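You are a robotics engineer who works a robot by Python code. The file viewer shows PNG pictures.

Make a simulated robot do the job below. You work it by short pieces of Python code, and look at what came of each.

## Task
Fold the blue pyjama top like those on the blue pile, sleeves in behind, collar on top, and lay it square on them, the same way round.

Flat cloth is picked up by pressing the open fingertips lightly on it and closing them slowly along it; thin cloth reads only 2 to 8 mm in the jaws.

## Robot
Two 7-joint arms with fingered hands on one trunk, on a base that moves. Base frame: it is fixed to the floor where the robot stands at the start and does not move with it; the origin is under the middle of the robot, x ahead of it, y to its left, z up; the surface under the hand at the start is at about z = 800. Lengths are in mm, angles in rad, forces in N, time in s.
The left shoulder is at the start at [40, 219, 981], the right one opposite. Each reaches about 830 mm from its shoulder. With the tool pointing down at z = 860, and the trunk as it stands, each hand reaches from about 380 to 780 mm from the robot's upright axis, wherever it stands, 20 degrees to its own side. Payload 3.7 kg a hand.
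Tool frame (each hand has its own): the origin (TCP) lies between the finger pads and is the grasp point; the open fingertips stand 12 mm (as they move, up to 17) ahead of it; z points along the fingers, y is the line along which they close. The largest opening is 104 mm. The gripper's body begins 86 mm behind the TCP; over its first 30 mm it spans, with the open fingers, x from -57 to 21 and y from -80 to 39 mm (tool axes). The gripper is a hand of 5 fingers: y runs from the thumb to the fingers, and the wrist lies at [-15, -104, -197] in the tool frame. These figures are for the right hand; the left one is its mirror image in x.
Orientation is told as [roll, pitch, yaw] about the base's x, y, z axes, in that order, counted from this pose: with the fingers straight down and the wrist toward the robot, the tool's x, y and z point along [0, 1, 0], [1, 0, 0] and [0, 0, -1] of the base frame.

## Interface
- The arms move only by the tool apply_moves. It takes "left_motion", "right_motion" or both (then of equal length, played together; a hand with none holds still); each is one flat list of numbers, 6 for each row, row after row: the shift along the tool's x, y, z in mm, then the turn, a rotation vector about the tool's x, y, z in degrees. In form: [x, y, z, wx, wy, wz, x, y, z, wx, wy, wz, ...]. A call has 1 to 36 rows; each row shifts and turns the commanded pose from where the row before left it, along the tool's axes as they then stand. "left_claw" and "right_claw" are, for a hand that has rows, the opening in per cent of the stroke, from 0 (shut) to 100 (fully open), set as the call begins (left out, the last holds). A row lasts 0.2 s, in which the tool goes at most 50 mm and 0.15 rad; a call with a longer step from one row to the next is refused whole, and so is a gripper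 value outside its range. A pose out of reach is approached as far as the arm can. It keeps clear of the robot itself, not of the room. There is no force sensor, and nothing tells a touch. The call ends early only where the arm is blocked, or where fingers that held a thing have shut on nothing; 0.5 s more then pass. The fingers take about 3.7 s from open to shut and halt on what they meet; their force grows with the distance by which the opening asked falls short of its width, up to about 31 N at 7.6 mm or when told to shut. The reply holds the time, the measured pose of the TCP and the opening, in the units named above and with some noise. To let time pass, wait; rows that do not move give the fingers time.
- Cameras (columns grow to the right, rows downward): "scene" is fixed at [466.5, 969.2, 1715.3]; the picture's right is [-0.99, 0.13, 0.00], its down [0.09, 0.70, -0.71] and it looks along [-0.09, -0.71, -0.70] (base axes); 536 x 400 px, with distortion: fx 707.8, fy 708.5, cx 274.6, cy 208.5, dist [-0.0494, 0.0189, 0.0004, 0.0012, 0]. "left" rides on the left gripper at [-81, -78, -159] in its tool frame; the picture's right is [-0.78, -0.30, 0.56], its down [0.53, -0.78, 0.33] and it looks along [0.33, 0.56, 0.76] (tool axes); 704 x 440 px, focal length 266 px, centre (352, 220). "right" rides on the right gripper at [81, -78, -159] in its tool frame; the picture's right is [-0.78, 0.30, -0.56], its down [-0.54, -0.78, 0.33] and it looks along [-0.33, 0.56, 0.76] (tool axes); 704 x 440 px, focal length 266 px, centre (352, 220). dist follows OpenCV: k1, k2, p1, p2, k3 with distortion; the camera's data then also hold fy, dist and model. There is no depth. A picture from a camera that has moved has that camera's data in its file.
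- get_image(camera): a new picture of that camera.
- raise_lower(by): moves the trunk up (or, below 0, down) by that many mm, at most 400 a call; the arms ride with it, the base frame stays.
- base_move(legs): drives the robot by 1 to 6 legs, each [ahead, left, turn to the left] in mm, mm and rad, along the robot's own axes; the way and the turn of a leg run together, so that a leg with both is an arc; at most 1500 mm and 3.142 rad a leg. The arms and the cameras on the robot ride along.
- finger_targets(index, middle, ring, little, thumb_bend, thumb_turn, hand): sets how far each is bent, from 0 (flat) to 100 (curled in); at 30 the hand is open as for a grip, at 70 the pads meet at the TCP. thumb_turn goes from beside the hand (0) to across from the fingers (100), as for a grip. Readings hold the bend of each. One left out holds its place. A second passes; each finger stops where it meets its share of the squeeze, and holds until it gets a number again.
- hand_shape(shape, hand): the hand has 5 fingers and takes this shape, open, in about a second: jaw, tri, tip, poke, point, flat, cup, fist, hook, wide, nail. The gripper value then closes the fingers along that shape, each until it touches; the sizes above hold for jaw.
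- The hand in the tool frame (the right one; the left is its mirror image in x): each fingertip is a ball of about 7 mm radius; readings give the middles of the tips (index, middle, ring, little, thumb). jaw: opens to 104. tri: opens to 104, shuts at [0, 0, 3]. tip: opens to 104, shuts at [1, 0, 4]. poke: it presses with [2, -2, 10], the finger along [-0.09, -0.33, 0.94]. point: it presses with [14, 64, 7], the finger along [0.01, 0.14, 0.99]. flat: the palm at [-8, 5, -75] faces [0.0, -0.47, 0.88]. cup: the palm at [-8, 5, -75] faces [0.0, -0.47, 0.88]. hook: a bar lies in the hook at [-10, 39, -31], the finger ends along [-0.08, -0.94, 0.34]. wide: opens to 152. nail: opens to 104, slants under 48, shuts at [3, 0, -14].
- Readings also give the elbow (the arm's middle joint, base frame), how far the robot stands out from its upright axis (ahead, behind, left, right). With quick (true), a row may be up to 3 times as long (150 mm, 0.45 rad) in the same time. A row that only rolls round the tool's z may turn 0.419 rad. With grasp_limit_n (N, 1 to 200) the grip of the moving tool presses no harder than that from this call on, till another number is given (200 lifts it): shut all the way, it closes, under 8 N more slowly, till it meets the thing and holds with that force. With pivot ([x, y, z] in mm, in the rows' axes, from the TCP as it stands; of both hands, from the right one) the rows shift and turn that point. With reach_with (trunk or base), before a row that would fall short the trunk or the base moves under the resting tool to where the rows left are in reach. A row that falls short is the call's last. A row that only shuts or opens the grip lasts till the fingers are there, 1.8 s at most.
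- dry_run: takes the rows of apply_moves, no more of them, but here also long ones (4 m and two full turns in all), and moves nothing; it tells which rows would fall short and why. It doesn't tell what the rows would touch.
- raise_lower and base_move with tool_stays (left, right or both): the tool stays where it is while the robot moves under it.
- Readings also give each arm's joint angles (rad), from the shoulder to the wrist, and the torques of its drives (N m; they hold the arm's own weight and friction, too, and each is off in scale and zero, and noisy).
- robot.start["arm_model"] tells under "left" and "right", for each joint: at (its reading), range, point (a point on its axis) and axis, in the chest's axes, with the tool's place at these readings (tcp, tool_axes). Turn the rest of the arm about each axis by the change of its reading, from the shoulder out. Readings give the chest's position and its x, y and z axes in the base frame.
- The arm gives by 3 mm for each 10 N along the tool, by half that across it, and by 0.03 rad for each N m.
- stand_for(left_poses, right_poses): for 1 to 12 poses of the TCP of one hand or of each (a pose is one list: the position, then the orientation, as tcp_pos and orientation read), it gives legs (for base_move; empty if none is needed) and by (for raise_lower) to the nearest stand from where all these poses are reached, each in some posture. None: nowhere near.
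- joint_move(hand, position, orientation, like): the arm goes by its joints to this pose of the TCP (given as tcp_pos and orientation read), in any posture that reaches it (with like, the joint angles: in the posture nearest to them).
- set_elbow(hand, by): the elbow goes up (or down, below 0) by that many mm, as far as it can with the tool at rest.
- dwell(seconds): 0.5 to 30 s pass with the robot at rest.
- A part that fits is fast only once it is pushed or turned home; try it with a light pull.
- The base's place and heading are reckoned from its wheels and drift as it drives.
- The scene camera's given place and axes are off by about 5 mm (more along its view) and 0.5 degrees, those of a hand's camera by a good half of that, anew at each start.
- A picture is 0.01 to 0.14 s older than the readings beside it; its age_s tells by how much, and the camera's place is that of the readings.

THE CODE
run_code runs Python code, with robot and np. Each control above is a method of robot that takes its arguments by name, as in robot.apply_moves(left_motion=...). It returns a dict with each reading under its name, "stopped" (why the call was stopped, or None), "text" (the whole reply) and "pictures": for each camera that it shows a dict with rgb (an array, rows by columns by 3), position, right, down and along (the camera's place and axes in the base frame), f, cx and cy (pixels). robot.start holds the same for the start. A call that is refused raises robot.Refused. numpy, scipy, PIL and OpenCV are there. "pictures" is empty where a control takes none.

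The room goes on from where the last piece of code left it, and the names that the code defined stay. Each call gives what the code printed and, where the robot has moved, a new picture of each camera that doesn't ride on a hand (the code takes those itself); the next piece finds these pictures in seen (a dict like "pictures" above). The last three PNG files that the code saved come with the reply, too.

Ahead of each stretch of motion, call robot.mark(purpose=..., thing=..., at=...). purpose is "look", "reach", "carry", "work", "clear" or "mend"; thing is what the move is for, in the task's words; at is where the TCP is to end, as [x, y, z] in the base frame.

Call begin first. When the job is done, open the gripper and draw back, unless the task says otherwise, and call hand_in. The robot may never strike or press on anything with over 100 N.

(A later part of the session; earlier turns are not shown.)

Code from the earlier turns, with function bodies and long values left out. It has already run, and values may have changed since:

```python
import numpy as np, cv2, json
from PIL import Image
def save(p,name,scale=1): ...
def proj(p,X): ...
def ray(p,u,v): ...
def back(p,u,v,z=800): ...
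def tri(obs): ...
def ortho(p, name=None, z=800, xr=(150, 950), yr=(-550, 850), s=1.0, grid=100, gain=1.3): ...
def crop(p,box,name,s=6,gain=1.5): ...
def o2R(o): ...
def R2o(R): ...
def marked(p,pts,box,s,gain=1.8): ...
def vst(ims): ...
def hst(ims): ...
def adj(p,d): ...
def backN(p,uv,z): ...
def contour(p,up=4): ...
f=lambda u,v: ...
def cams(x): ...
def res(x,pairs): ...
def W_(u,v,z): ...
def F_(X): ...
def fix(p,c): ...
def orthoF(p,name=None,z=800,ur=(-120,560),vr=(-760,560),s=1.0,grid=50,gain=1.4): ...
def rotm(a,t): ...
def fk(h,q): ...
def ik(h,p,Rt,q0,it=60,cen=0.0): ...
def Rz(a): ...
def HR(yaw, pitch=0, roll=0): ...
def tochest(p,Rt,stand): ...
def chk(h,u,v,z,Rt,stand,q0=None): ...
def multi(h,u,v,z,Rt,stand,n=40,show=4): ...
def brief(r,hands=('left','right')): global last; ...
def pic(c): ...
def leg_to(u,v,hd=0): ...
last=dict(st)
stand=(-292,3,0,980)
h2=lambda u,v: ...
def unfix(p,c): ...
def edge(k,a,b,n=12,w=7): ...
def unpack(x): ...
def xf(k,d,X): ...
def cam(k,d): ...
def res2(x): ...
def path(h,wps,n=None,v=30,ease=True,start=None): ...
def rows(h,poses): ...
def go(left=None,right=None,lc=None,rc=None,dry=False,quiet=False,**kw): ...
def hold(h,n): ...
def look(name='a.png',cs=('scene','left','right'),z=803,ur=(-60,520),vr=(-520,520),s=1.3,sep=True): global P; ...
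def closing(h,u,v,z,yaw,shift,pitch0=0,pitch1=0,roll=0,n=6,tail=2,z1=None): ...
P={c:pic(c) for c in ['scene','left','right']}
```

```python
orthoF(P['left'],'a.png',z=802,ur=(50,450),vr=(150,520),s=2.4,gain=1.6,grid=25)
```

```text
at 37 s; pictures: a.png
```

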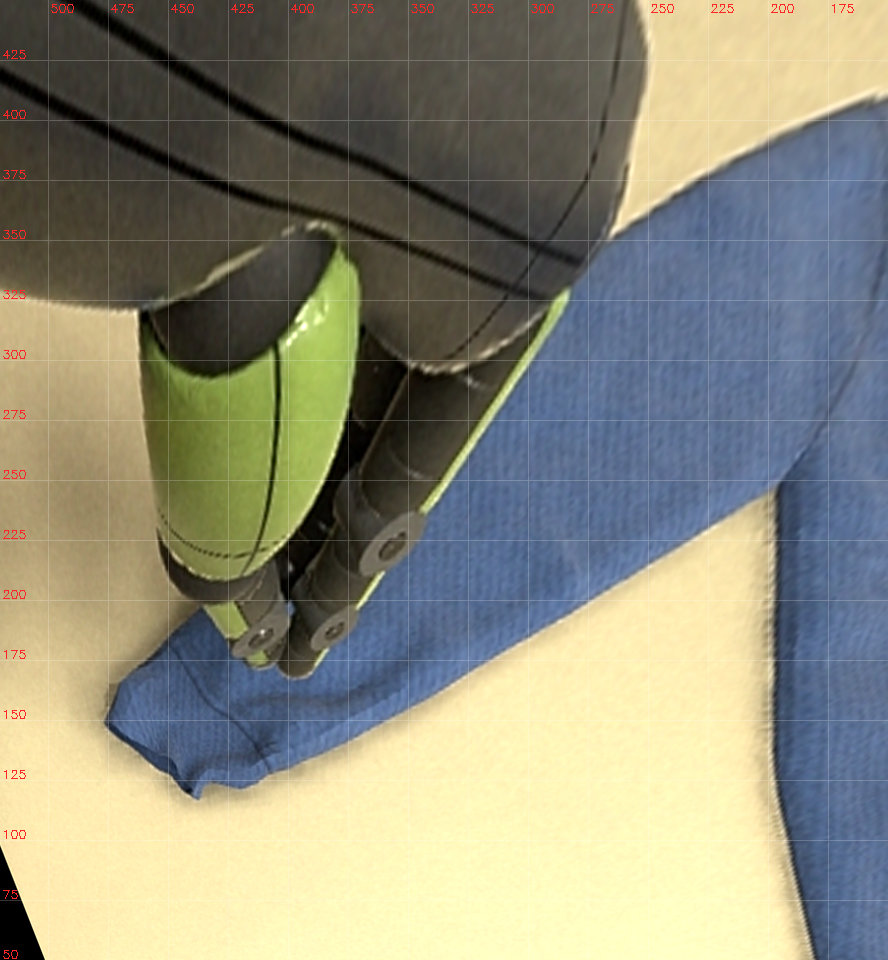

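```python
robot.mark(purpose='mend',thing='left sleeve cuff of the blue pyjama top, pinched again wider',at=W_(149,432,808).tolist())
r=go(left=path('left',[(148,430,840,HR(-52,-1)),(149,432,822,HR(-52,-1)),(149,432,806,HR(-52,-1))],n=11),lc=55)
crop(pic('left'),(284,200,444,360),'a.png',5,1.5)
r=go(left=closing('left',149,432,805.5,-52,14,-1,0,n=9,tail=2),lc=0)
crop(pic('left'),(284,200,444,360),'b.png',5,1.5)
```

```text
t 40.2 stopped None
  left uvz [149.2 431.8 807.8] rpy [ -0.1  -0.9 -51.9] w 57.4 q [ 0.68  1.38 -0.45  1.58  1.89 -1.34 -0.81] elbow [-193.  532.  939.]
   off cmd [ 0.2 -0.2  1.8] tau [7.73, 10.62, 4.21, 1.12, 0.49, 0.52, -0.07] 
   tips [[-5.9, 35.9, 4.2], [10.9, 35.9, 4.1], [27.8, 35.9, 0.4], [42.1, 38.0, -12.5], [0.0, -36.8, 3.3]] [48.0, 48.0, 48.0, 48.0, 48.0, 100.0]
t 42.9 stopped None
  left uvz [158.7 419.7 808.4] rpy [  0.2  -0.3 -52. ] w 0.0 q [ 0.73  1.32 -0.47  1.58  1.83 -1.37 -0.76] elbow [-179.  528.  930.]
   off cmd [ 1.  -1.2  2.9] tau [7.1, 8.9, 3.32, 0.64, -0.01, 0.03, -0.11] 
   tips [[-7.4, 2.1, 4.2], [11.4, 2.3, 3.5], [28.4, 0.2, 0.9], [42.7, 1.9, -11.9], [1.1, -13.9, 3.4]] [70.0, 71.0, 72.0, 72.0, 70.0, 100.0]
at 43 s; pictures: scene, a.png, b.png
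```

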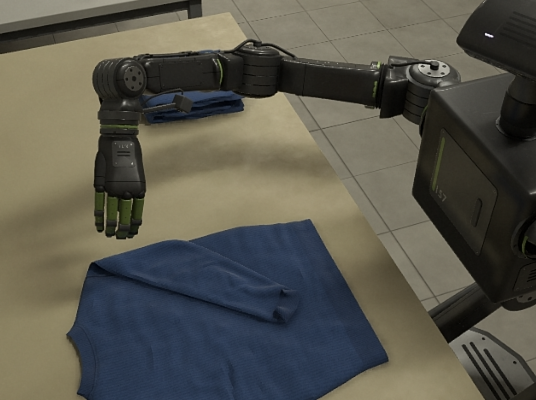

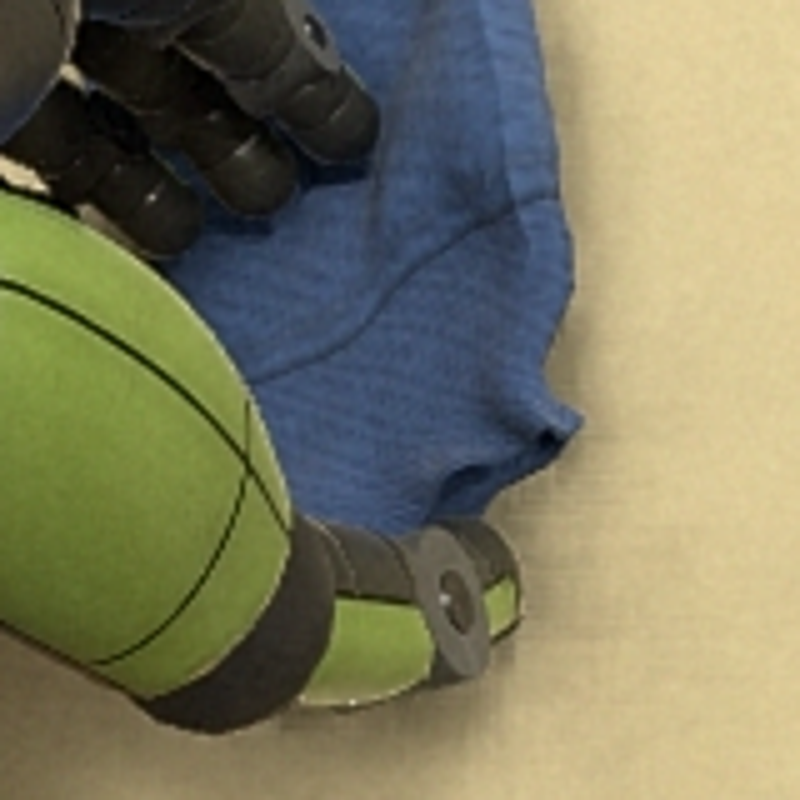

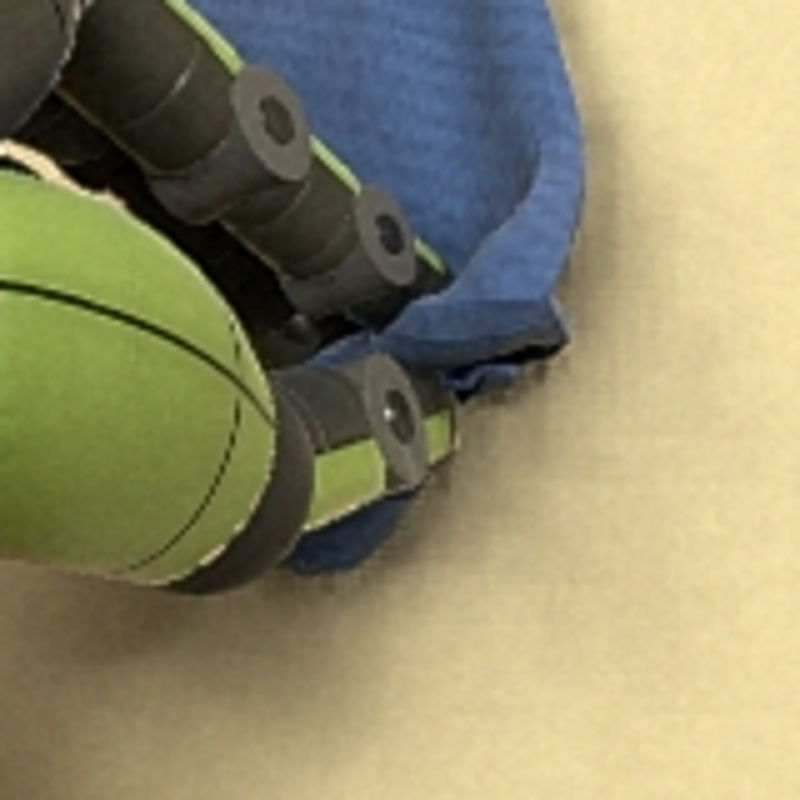

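```python
P={c:pic(c) for c in ['scene','left','right']}
orthoF(P['scene'],'a.png',z=804,ur=(-60,520),vr=(-320,320),s=1.4,gain=1.6); orthoF(P['left'],'b.png',z=799,ur=(-30,480),vr=(-50,500),s=1.6,gain=1.6); orthoF(P['right'],'c.png',z=805,ur=(-60,520),vr=(-320,420),s=1.4,gain=1.6)
```

```text
at 43 s; pictures: a.png, b.png, c.png
```

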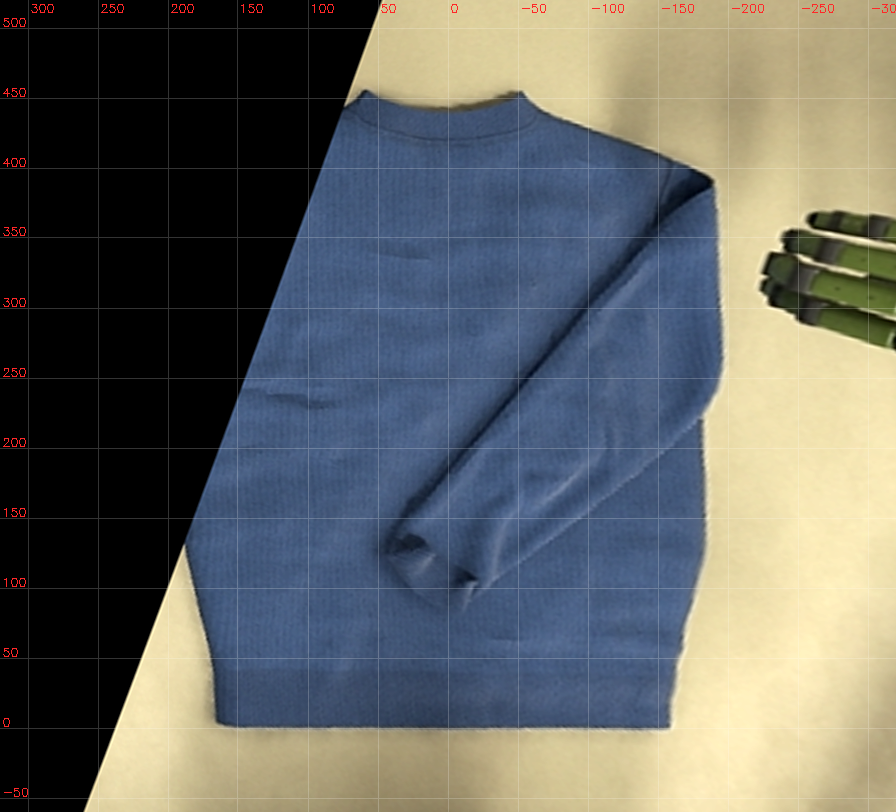

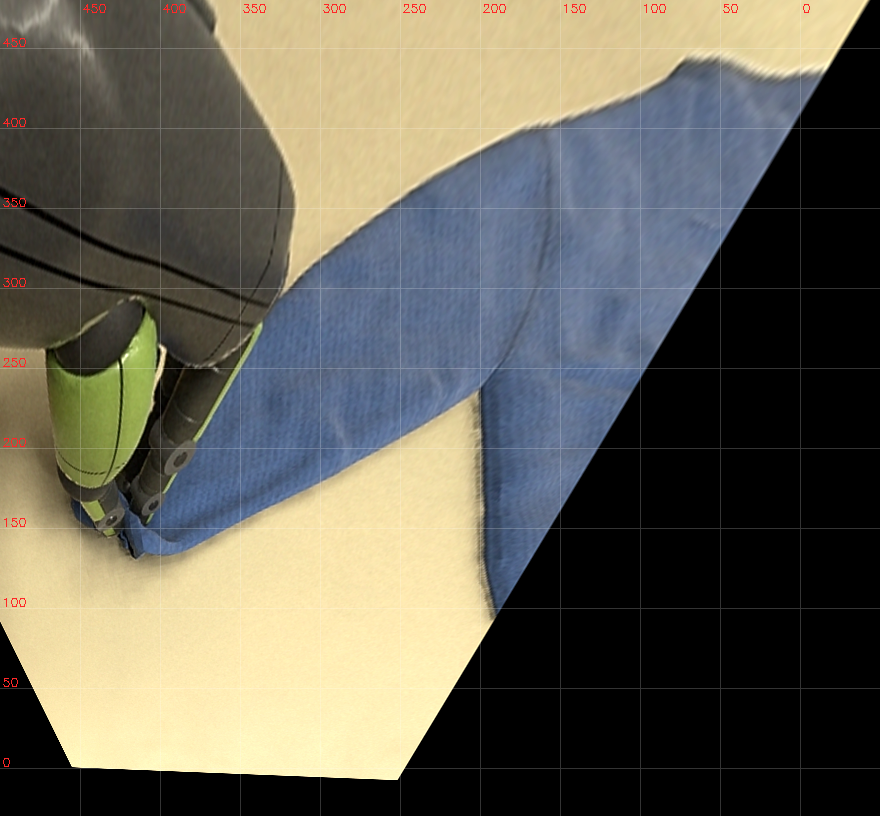

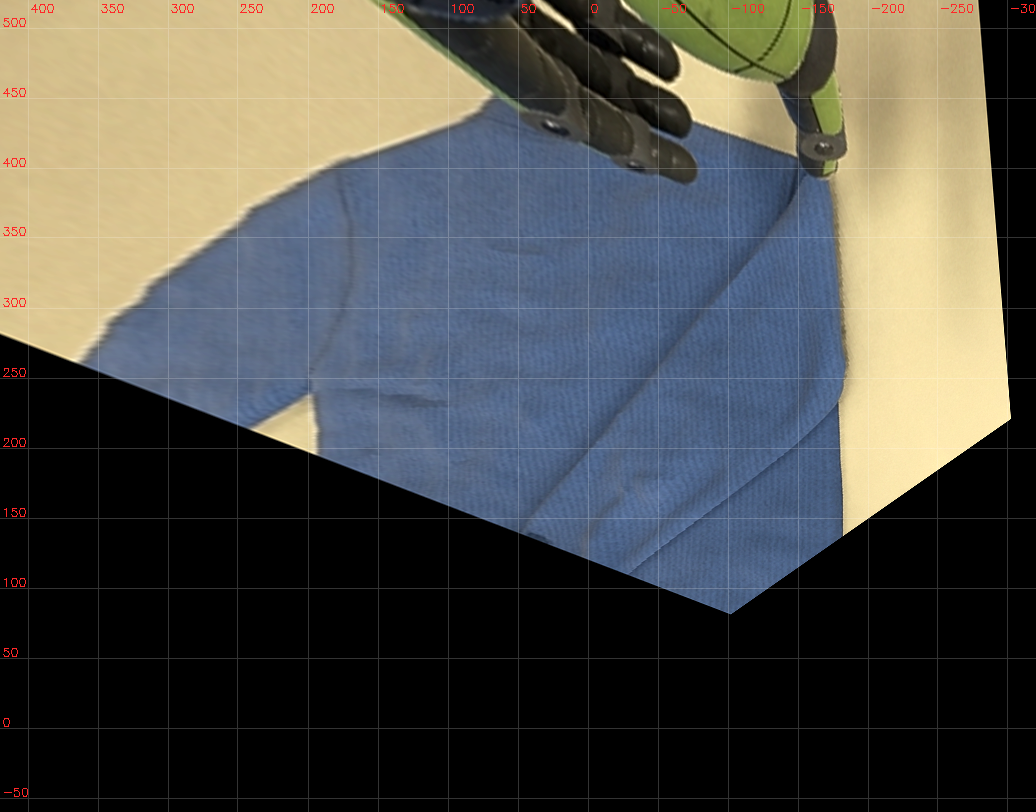

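```python
robot.mark(purpose='work',thing='left sleeve of the blue pyjama top, folded in over the back',at=W_(126,-6,836).tolist())
r=go(left=path('left',[(156,403,862,HR(-57))],n=4))
Pl=pic('left'); crop(Pl,(284,200,444,360),'a.png',5,1.5)
```

```text
t 44.3 stopped None
  left uvz [156.5 401.7 862.6] rpy [ -0.2   0.  -56.8] w 0.0 q [ 0.93  1.24 -0.46  1.57  1.81 -1.58 -0.71] elbow [-150.  519.  930.]
   off cmd [ 0.5 -1.3  0.6] tau [10.24, 7.04, 4.2, 1.42, 0.5, 0.69, -0.06] 
   tips [[-6.8, 3.8, 4.2], [12.3, 4.3, 3.9], [27.9, -0.5, 0.5], [42.7, 1.9, -11.9], [0.4, -8.7, 3.1]] [68.0, 71.0, 72.0, 72.0, 70.0, 100.0]
at 44 s; pictures: scene, a.png
```

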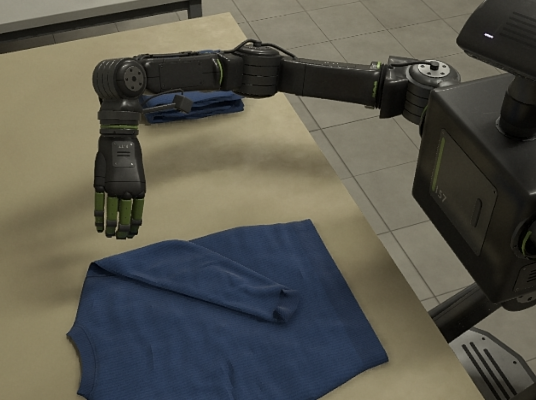

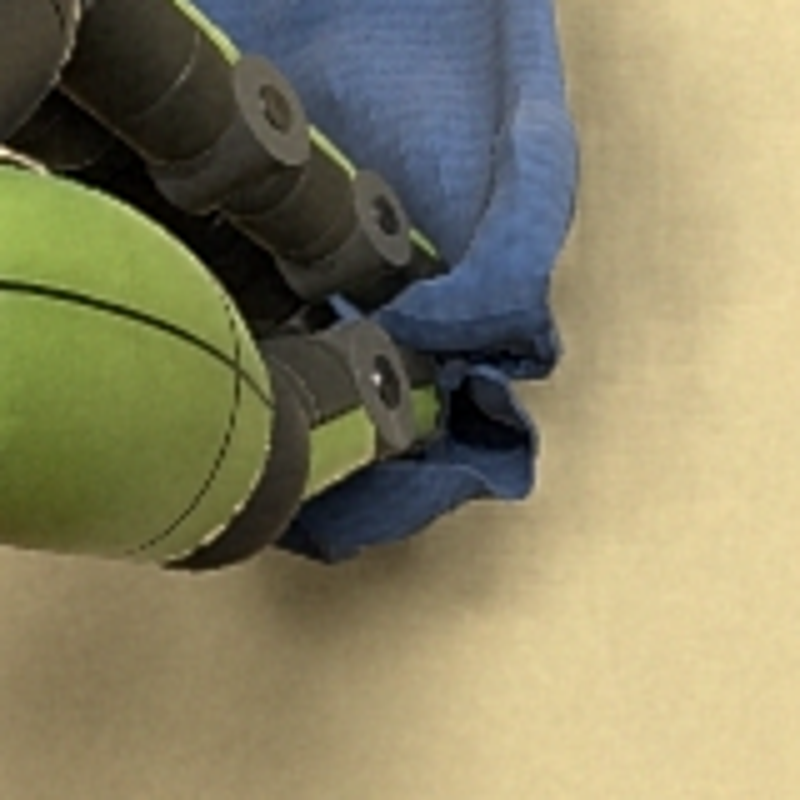

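```python
ps=path('left',[(149,325,945,HR(-72,4)),(141,205,972,HR(-95,12)),(133,88,930,HR(-118,25)),(126,-4,842,HR(-132,32))],v=27)
go(left=ps,dry=True)
r=go(left=ps)
P={c:pic(c) for c in ['scene','left','right']}
orthoF(P['scene'],'a.png',z=806,ur=(-60,520),vr=(-320,320),s=1.4,gain=1.6); save(P['left'],'b.png',1.6); save(P['right'],'c.png',1.6)
```

```text
20 {'left': (np.float64(34.7), np.float64(0.121))} every row is in reach
left fingertips at the last pose, as now bent (base frame): [[359.0, 252.0, 836.0], [375.0, 242.0, 837.0], [390.0, 235.0, 842.0], [399.0, 221.0, 852.0], [371.0, 257.0, 845.0]]
t 49.4 stopped None
  left uvz [126.7  -4.7 842.7] rpy [  -0.   32. -132.] w 0.0 q [ 1.69  0.17 -1.44  1.58  1.76 -1.66 -0.87] elbow [  63.  258. 1020.]
   off cmd [ 0.7 -0.7  0.7] tau [15.65, 0.51, 4.59, 0.09, 0.22, 0.14, -0.11] 
   tips [[-7.2, 5.3, 5.2], [12.3, 4.3, 3.9], [27.9, -0.5, 0.5], [42.7, 1.9, -11.9], [0.3, -7.5, 3.7]] [67.0, 71.0, 72.0, 72.0, 70.0, 100.0]
at 49 s; pictures: scene, a.png, b.png, c.png
```

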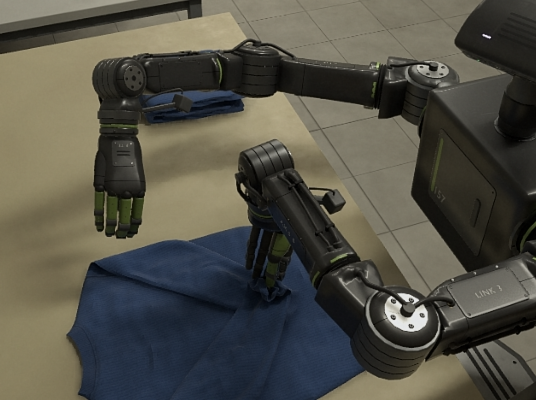

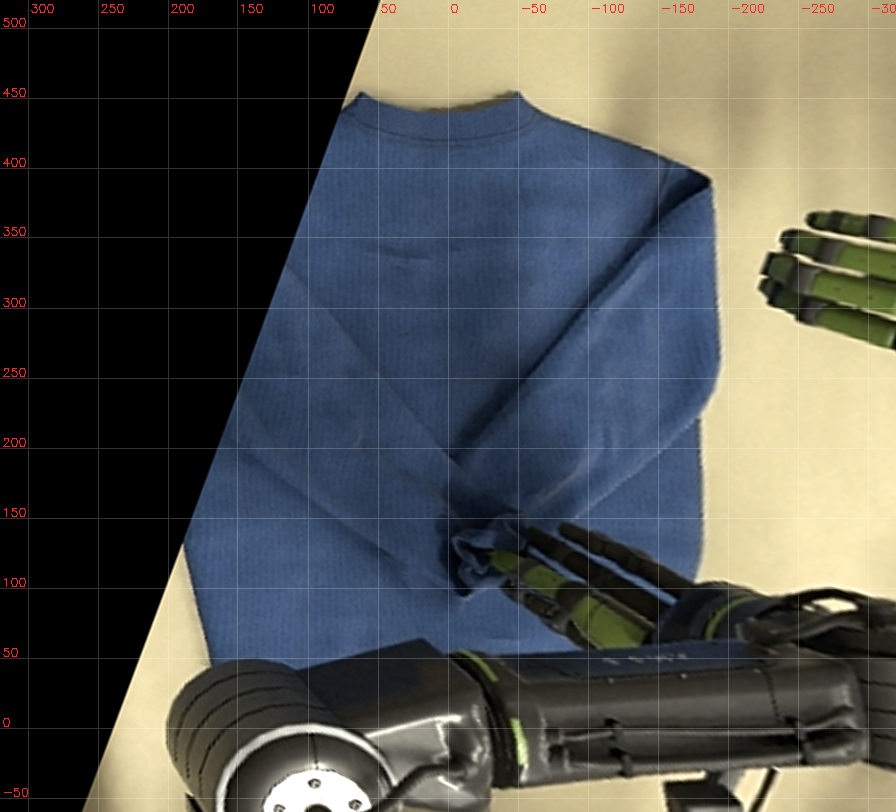

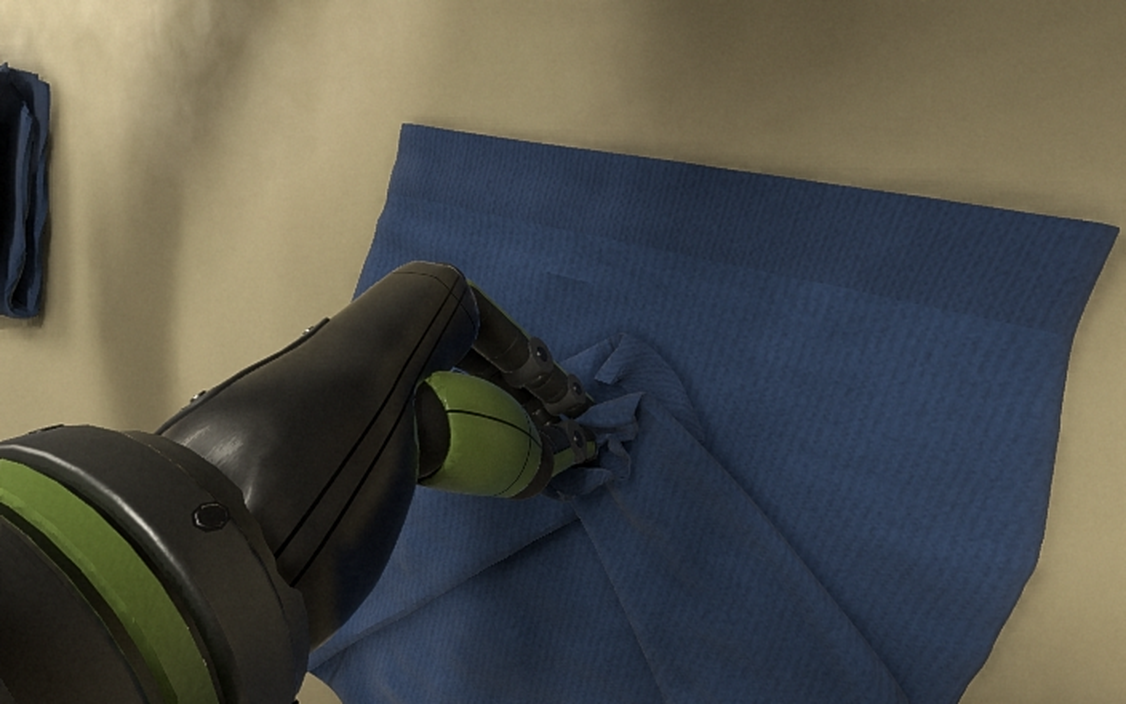

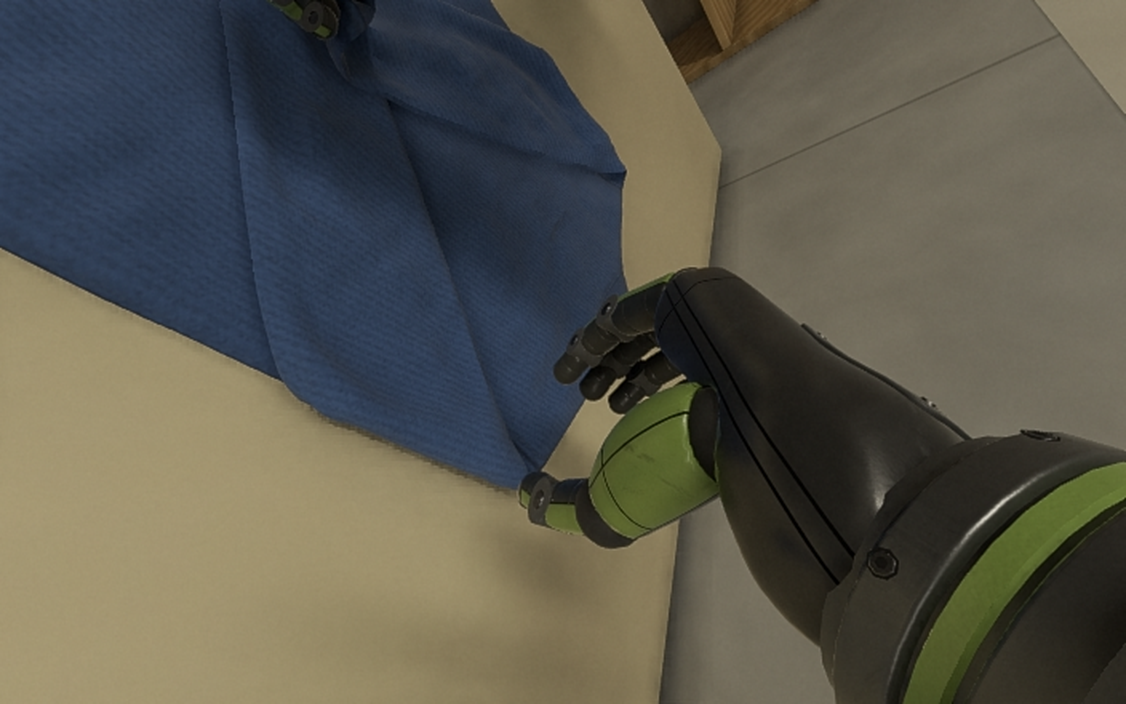

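```python
robot.mark(purpose='clear',thing='left sleeve cuff of the blue pyjama top',at=W_(70,-80,870).tolist())
ps=path('left',[(126,-5,838,HR(-132,22)),(126,-5,833,HR(-132,0))],n=8,ease=False)
ps+=path('left',[(106,-27,832,HR(-132,-10)),(72,-65,831,HR(-132,-14)),(62,-85,870,HR(-122,-8))],n=11,start=ps[-1])
go(left=ps,dry=True)
r=go(left=ps,lc=58)
P={c:pic(c) for c in ['scene','left','right']}
save(P['scene'],'a.png',2.2); save(P['left'],'b.png',1.6); save(P['right'],'c.png',1.6)
```

```text
19 {'left': (np.float64(26.7), np.float64(0.07))} every row is in reach
left fingertips at the last pose, as now bent (base frame): [[312.0, 153.0, 866.0], [330.0, 148.0, 867.0], [347.0, 147.0, 870.0], [361.0, 141.0, 882.0], [323.0, 163.0, 865.0]]
t 53.5 stopped None
  left uvz [ 63.6 -85.9 870.4] rpy [   0.2   -8.1 -121.9] w 61.0 q [ 1.48  0.26 -1.23  1.63  2.04 -1.32 -0.77] elbow [ 61. 285. 960.]
   off cmd [ 1.6 -0.9  0.4] tau [15.0, 0.08, 4.84, 0.28, 0.67, 0.65, -0.12] 
   tips [[-5.3, 36.9, 4.0], [11.3, 36.3, 4.6], [27.1, 38.3, 0.6], [41.6, 41.2, -11.6], [0.3, -38.4, 2.9]] [47.0, 47.0, 47.0, 47.0, 47.0, 100.0]
at 54 s; pictures: scene, a.png, b.png, c.png
```

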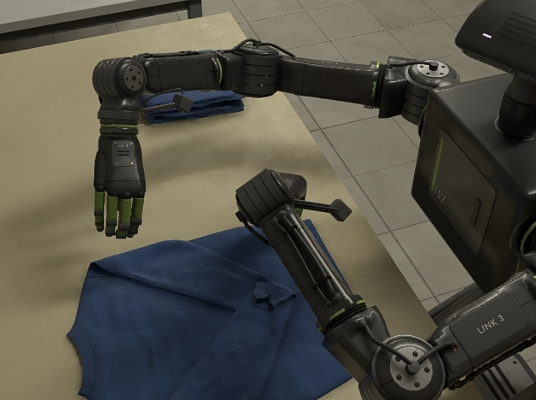

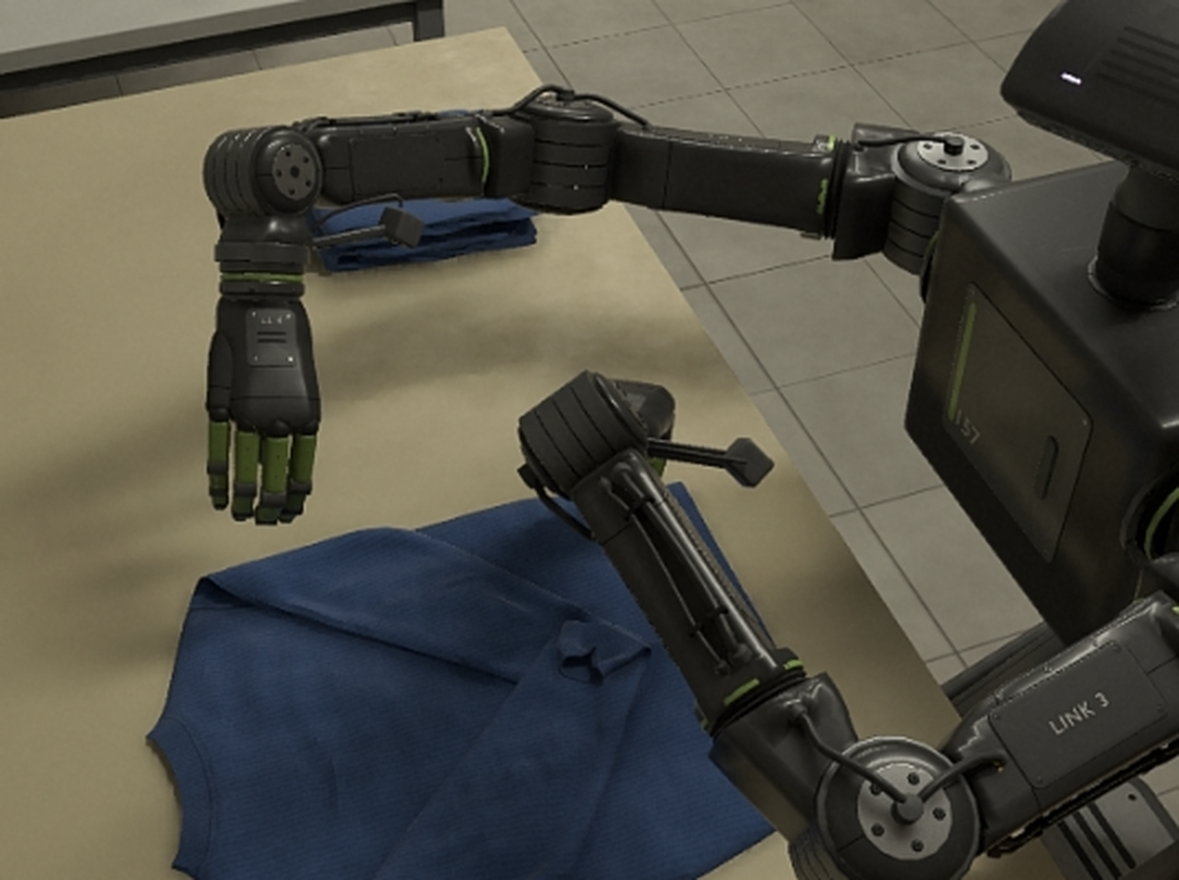

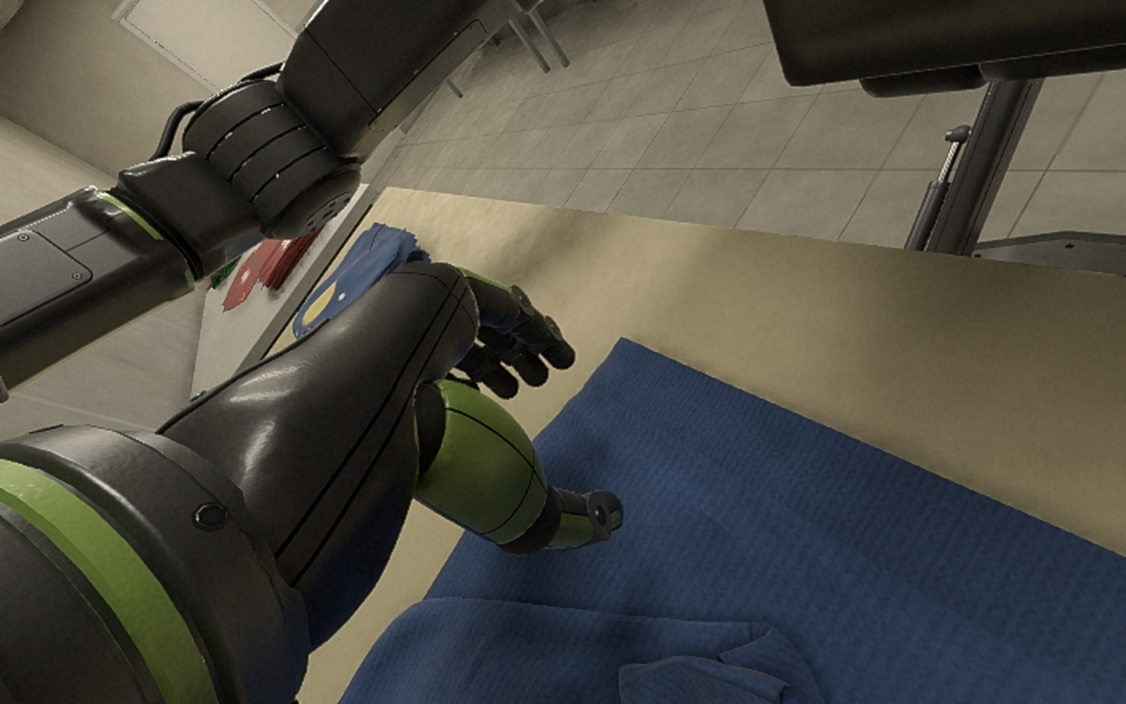

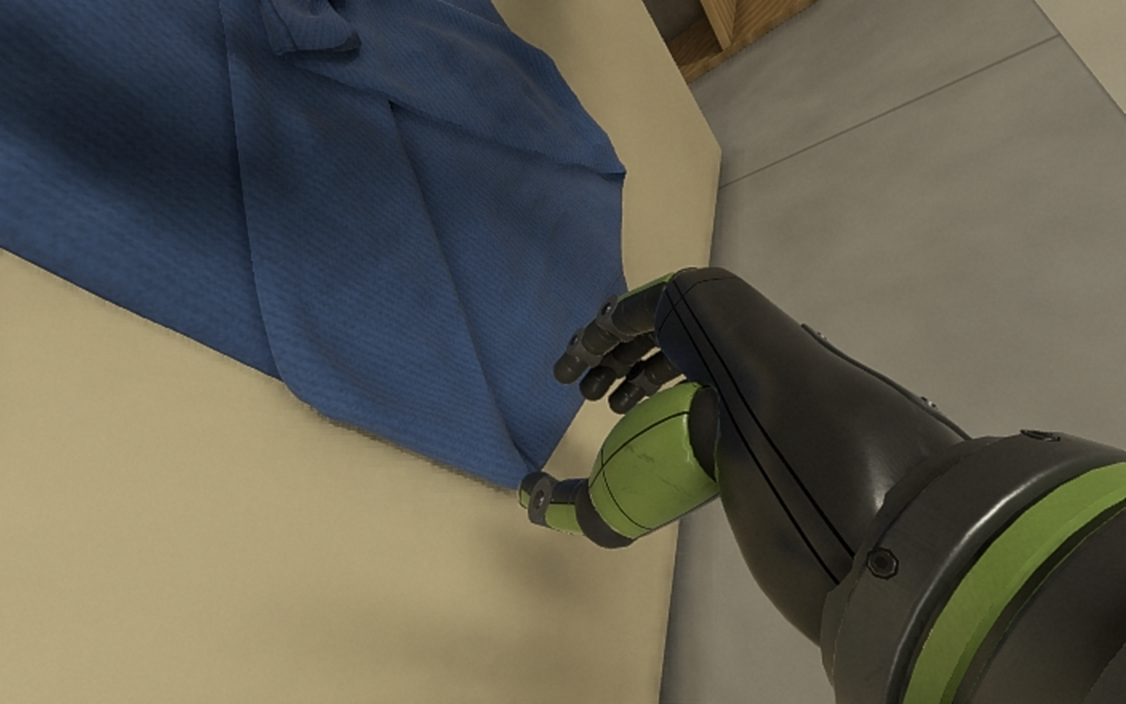

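```python
qr=last['right_joint angles']; ql=last['left_joint angles']
for ro in (-15,-20,-25,-30):
    print(ro,chk('right',369,-152,812,HR(105,0,ro),stand,qr))
print(chk('right',369,-60,875,HR(90,15,-20),stand,qr))
print(chk('right',369,-55,835,HR(75,35,-15),stand,qr))
print(chk('left',24,-135,810,HR(-135),stand,ql))
print(chk('left',36,-65,870,HR(-90,-15),stand,ql))
for pt in (0,-20,-30,-40): print(pt,chk('left',36,-68,825,HR(-50,pt),stand,ql))
orthoF(P['left'],'a.png',z=800,ur=(-40,260),vr=(-230,100),s=3,gain=1.8,grid=25); orthoF(P['right'],'b.png',z=808,ur=(180,480),vr=(-230,100),s=3,gain=1.8,grid=25)
```

```text
-15 r (369,-152,812) err 4 q [ 1.59  0.1  -0.96  0.07  1.65 -1.6  -1.93] margin 0.03 j3 elbow [ 357. -236.  999.] wrist [ 649. -265. 1006.]
-20 r (369,-152,812) err 0 q [ 1.47  0.3  -1.    0.53  1.72 -1.5  -1.75] margin 0.50 j3 elbow [ 348. -299.  960.] wrist [ 636. -270. 1003.]
-25 r (369,-152,812) err 0 q [ 1.41  0.39 -0.98  0.74  1.73 -1.41 -1.71] margin 0.60 j5 elbow [ 337. -327.  942.] wrist [ 621. -274.  997.]
-30 r (369,-152,812) err 0 q [ 1.35  0.46 -0.95  0.89  1.72 -1.33 -1.7 ] margin 0.67 j5 elbow [ 327. -346.  926.] wrist [ 605. -278.  990.]
r (369,-60,875) err 0 q [ 1.65  0.16 -1.27  0.77  1.53 -1.35 -1.04] margin 0.57 j1 elbow [ 355. -254. 1010.] wrist [ 601. -113. 1085.]
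r (369,-55,835) err 15 q [ 1.69 -0.3  -1.41  0.06  1.32 -1.45 -0.95] margin 0.03 j3 elbow [ 335. -110. 1018.] wrist [ 614.  -25. 1050.]
l (24,-135,810) err 0 q [ 1.44  0.03 -1.34  1.55  1.92 -1.37 -0.87] margin 0.44 j1 elbow [356. 209. 945.] wrist [ 400.  -75. 1007.]
l (36,-65,870) err 0 q [ 1.41  0.53 -1.21  2.11  1.61 -0.97 -0.01] margin 0.40 j3 elbow [320. 362. 944.] wrist [ 343.   84. 1033.]
0 l (36,-68,825) err 0 q [ 1.7   0.34 -1.53  2.22  1.15 -1.23  1.11] margin 0.29 j3 elbow [ 343.  304. 1023.] wrist [ 272.   19. 1022.]
-20 l (36,-68,825) err 0 q [ 1.37  0.46 -1.43  2.45  0.6  -1.29  1.16] margin 0.06 j3 elbow [328. 339. 927.] wrist [233.  66. 975.]
-30 l (36,-68,825) err 13 q [ 1.19  0.5  -1.41  2.48  0.33 -1.21  1.12] margin 0.03 j3 elbow [308. 353. 879.] wrist [227.  78. 944.]
-40 l (36,-68,825) err 22 q [ 0.84  0.53 -1.27  2.48  0.06 -1.06  0.94] margin 0.03 j3 elbow [256. 361. 798.] wrist [223.  89. 903.]
at 54 s; pictures: a.png, b.png
```

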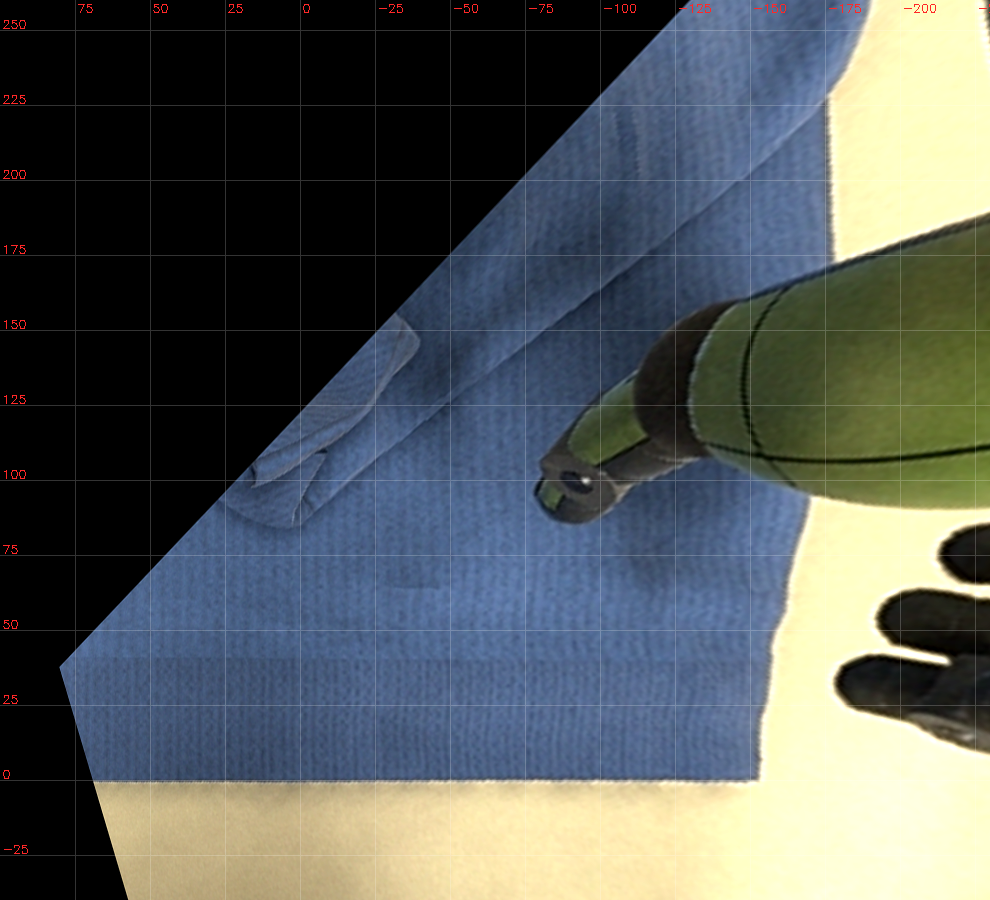

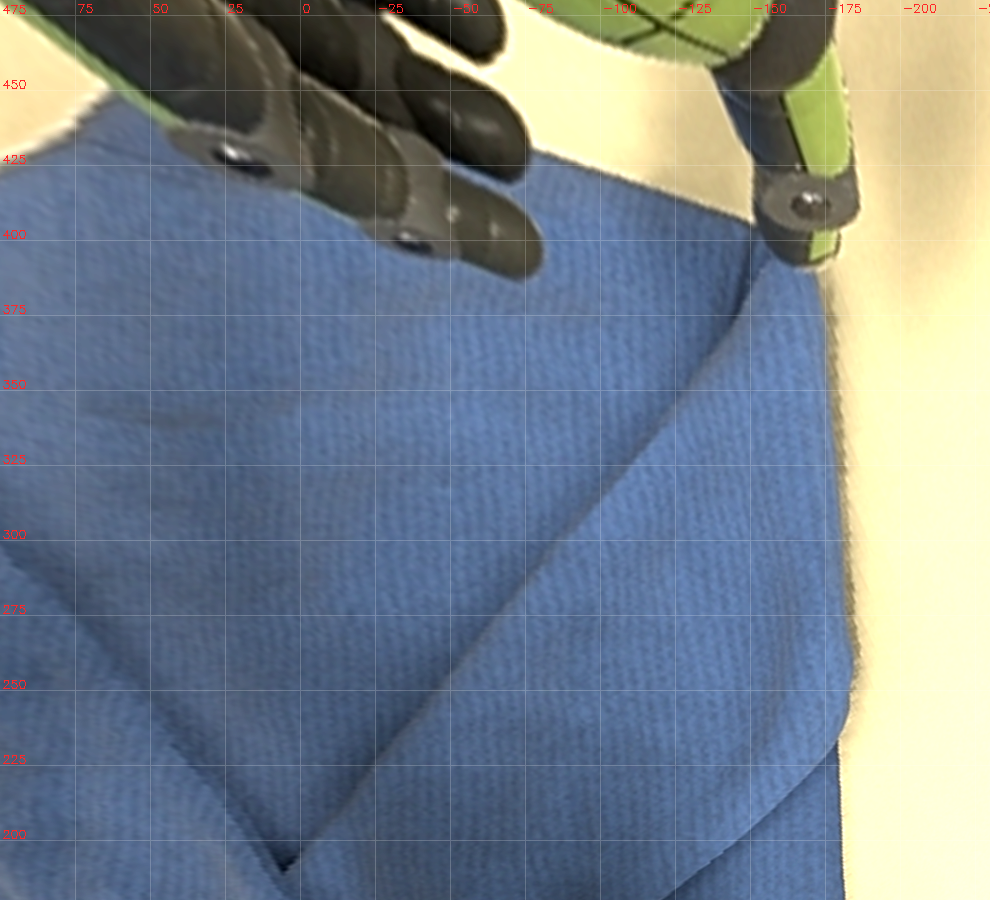

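```python
def tipsF(h,u,v,z,Rt,w):
    s=1 if h=='right' else -1
    T=np.array([[6*s,w/2+7,4.2],[-11*s,w/2+7,4.2],[-27*s,w/2+8,0.2],[-43*s,w/2+10,-12],[0,-w/2-7.5,3.3]])
    X=F_(W_(u,v,z)+T@Rt.T); X[:,2]-=7; return X.round(1)
def tipsNow(h):
    X=F_(np.array(last[h+'_tcp_pos'])+np.array(last[h+'_fingertips'])@o2R(last[h+'_orientation']).T); X[:,2]-=7; return X.round(1)
RA=HR(102,-5,-21); LA=HR(-135,2)
print(tipsF('right',366,-149,816,RA,54)); print(tipsF('left',21,-129,810,LA,50))
robot.mark(purpose='reach',thing='right shoulder corner and right hem corner of the blue pyjama top',at=W_(366,-149,815).tolist())
pr=path('right',[(362,-151,855,RA),(366,-149,826,RA)],n=8)
pl=path('left',[(26,-124,845,LA),(21,-129,820,LA)],n=8)
go(left=pl,right=pr,dry=True)
r=go(left=pl,right=pr,lc=48,rc=52)
P={c:pic(c) for c in ['scene','left','right']}
crop(P['left'],(264,180,464,380),'a.png',5,1.8); crop(P['right'],(240,180,440,380),'b.png',5,1.8)
Image.fromarray(hst([orthoF(P['left'],z=800,ur=(-40,110),vr=(-200,-50),s=4,gain=1.8,grid=25),orthoF(P['right'],z=806,ur=(290,440),vr=(-220,-70),s=4,gain=1.8,grid=25)])).save('c.png')
```

```text
[[ 353.8 -116.6  805.7]
 [ 369.4 -113.3  811.8]
 [ 382.4 -109.8  821.3]
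 [ 392.5 -106.8  838.6]
 [ 375.3 -181.9  803.1]]
[[  -5.8 -147.3  797.7]
 [   6.3 -159.3  797.7]
 [  16.8 -171.4  801.6]
 [  26.4 -184.4  813.8]
 [  44.  -106.   800.8]]
8 {'left': (np.float64(13.6), np.float64(0.066)), 'right': (np.float64(17.3), np.float64(0.077))} every row is in reach
left fingertips at the last pose, as now bent (base frame): [[265.0, 77.0, 815.0], [279.0, 68.0, 815.0], [292.0, 58.0, 819.0], [303.0, 48.0, 831.0], [310.0, 137.0, 819.0]]
right fingertips at the last pose, as now bent (base frame): [[613.0, 183.0, 822.0], [627.0, 190.0, 828.0], [641.0, 196.0, 838.0], [649.0, 200.0, 856.0], [644.0, 133.0, 821.0]]
t 56.2 stopped None
  left uvz [  21.6 -129.3  820.7] rpy [  -0.1    1.9 -134.8] w 49.6 q [ 1.51  0.04 -1.37  1.58  1.96 -1.35 -0.83] elbow [ 67. 216. 965.]
  right uvz [ 365.7 -148.7  825.7] rpy [-21.1  -4.7 103.8] w 52.6 q [ 1.47  0.38 -1.08  0.65  1.89 -1.44 -1.69] elbow [  50. -318.  960.]
   off cmd [ 0.6 -0.3  0.7] tau [14.42, -0.08, 4.57, 0.78, 0.56, 0.58, -0.09] 
   tips [[-5.1, 32.3, 3.8], [11.2, 31.8, 4.3], [27.1, 33.2, -0.8], [41.6, 35.2, -12.3], [0.0, -32.4, 3.2]] [51.0, 51.0, 51.0, 51.0, 51.0, 100.0]
   off cmd [-0.3  0.3 -0.3] tau [18.47, 1.27, 4.2, 3.24, 1.05, 0.12, -0.05] 
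   tips [[6.3, 33.4, 3.6], [-11.5, 33.6, 3.9], [-28.1, 33.6, 0.1], [-43.1, 35.9, -12.5], [-0.2, -35.9, 3.0]] [50.0, 49.0, 49.0, 50.0, 52.0, 100.0]
at 56 s; pictures: scene, a.png, b.png, c.png
```

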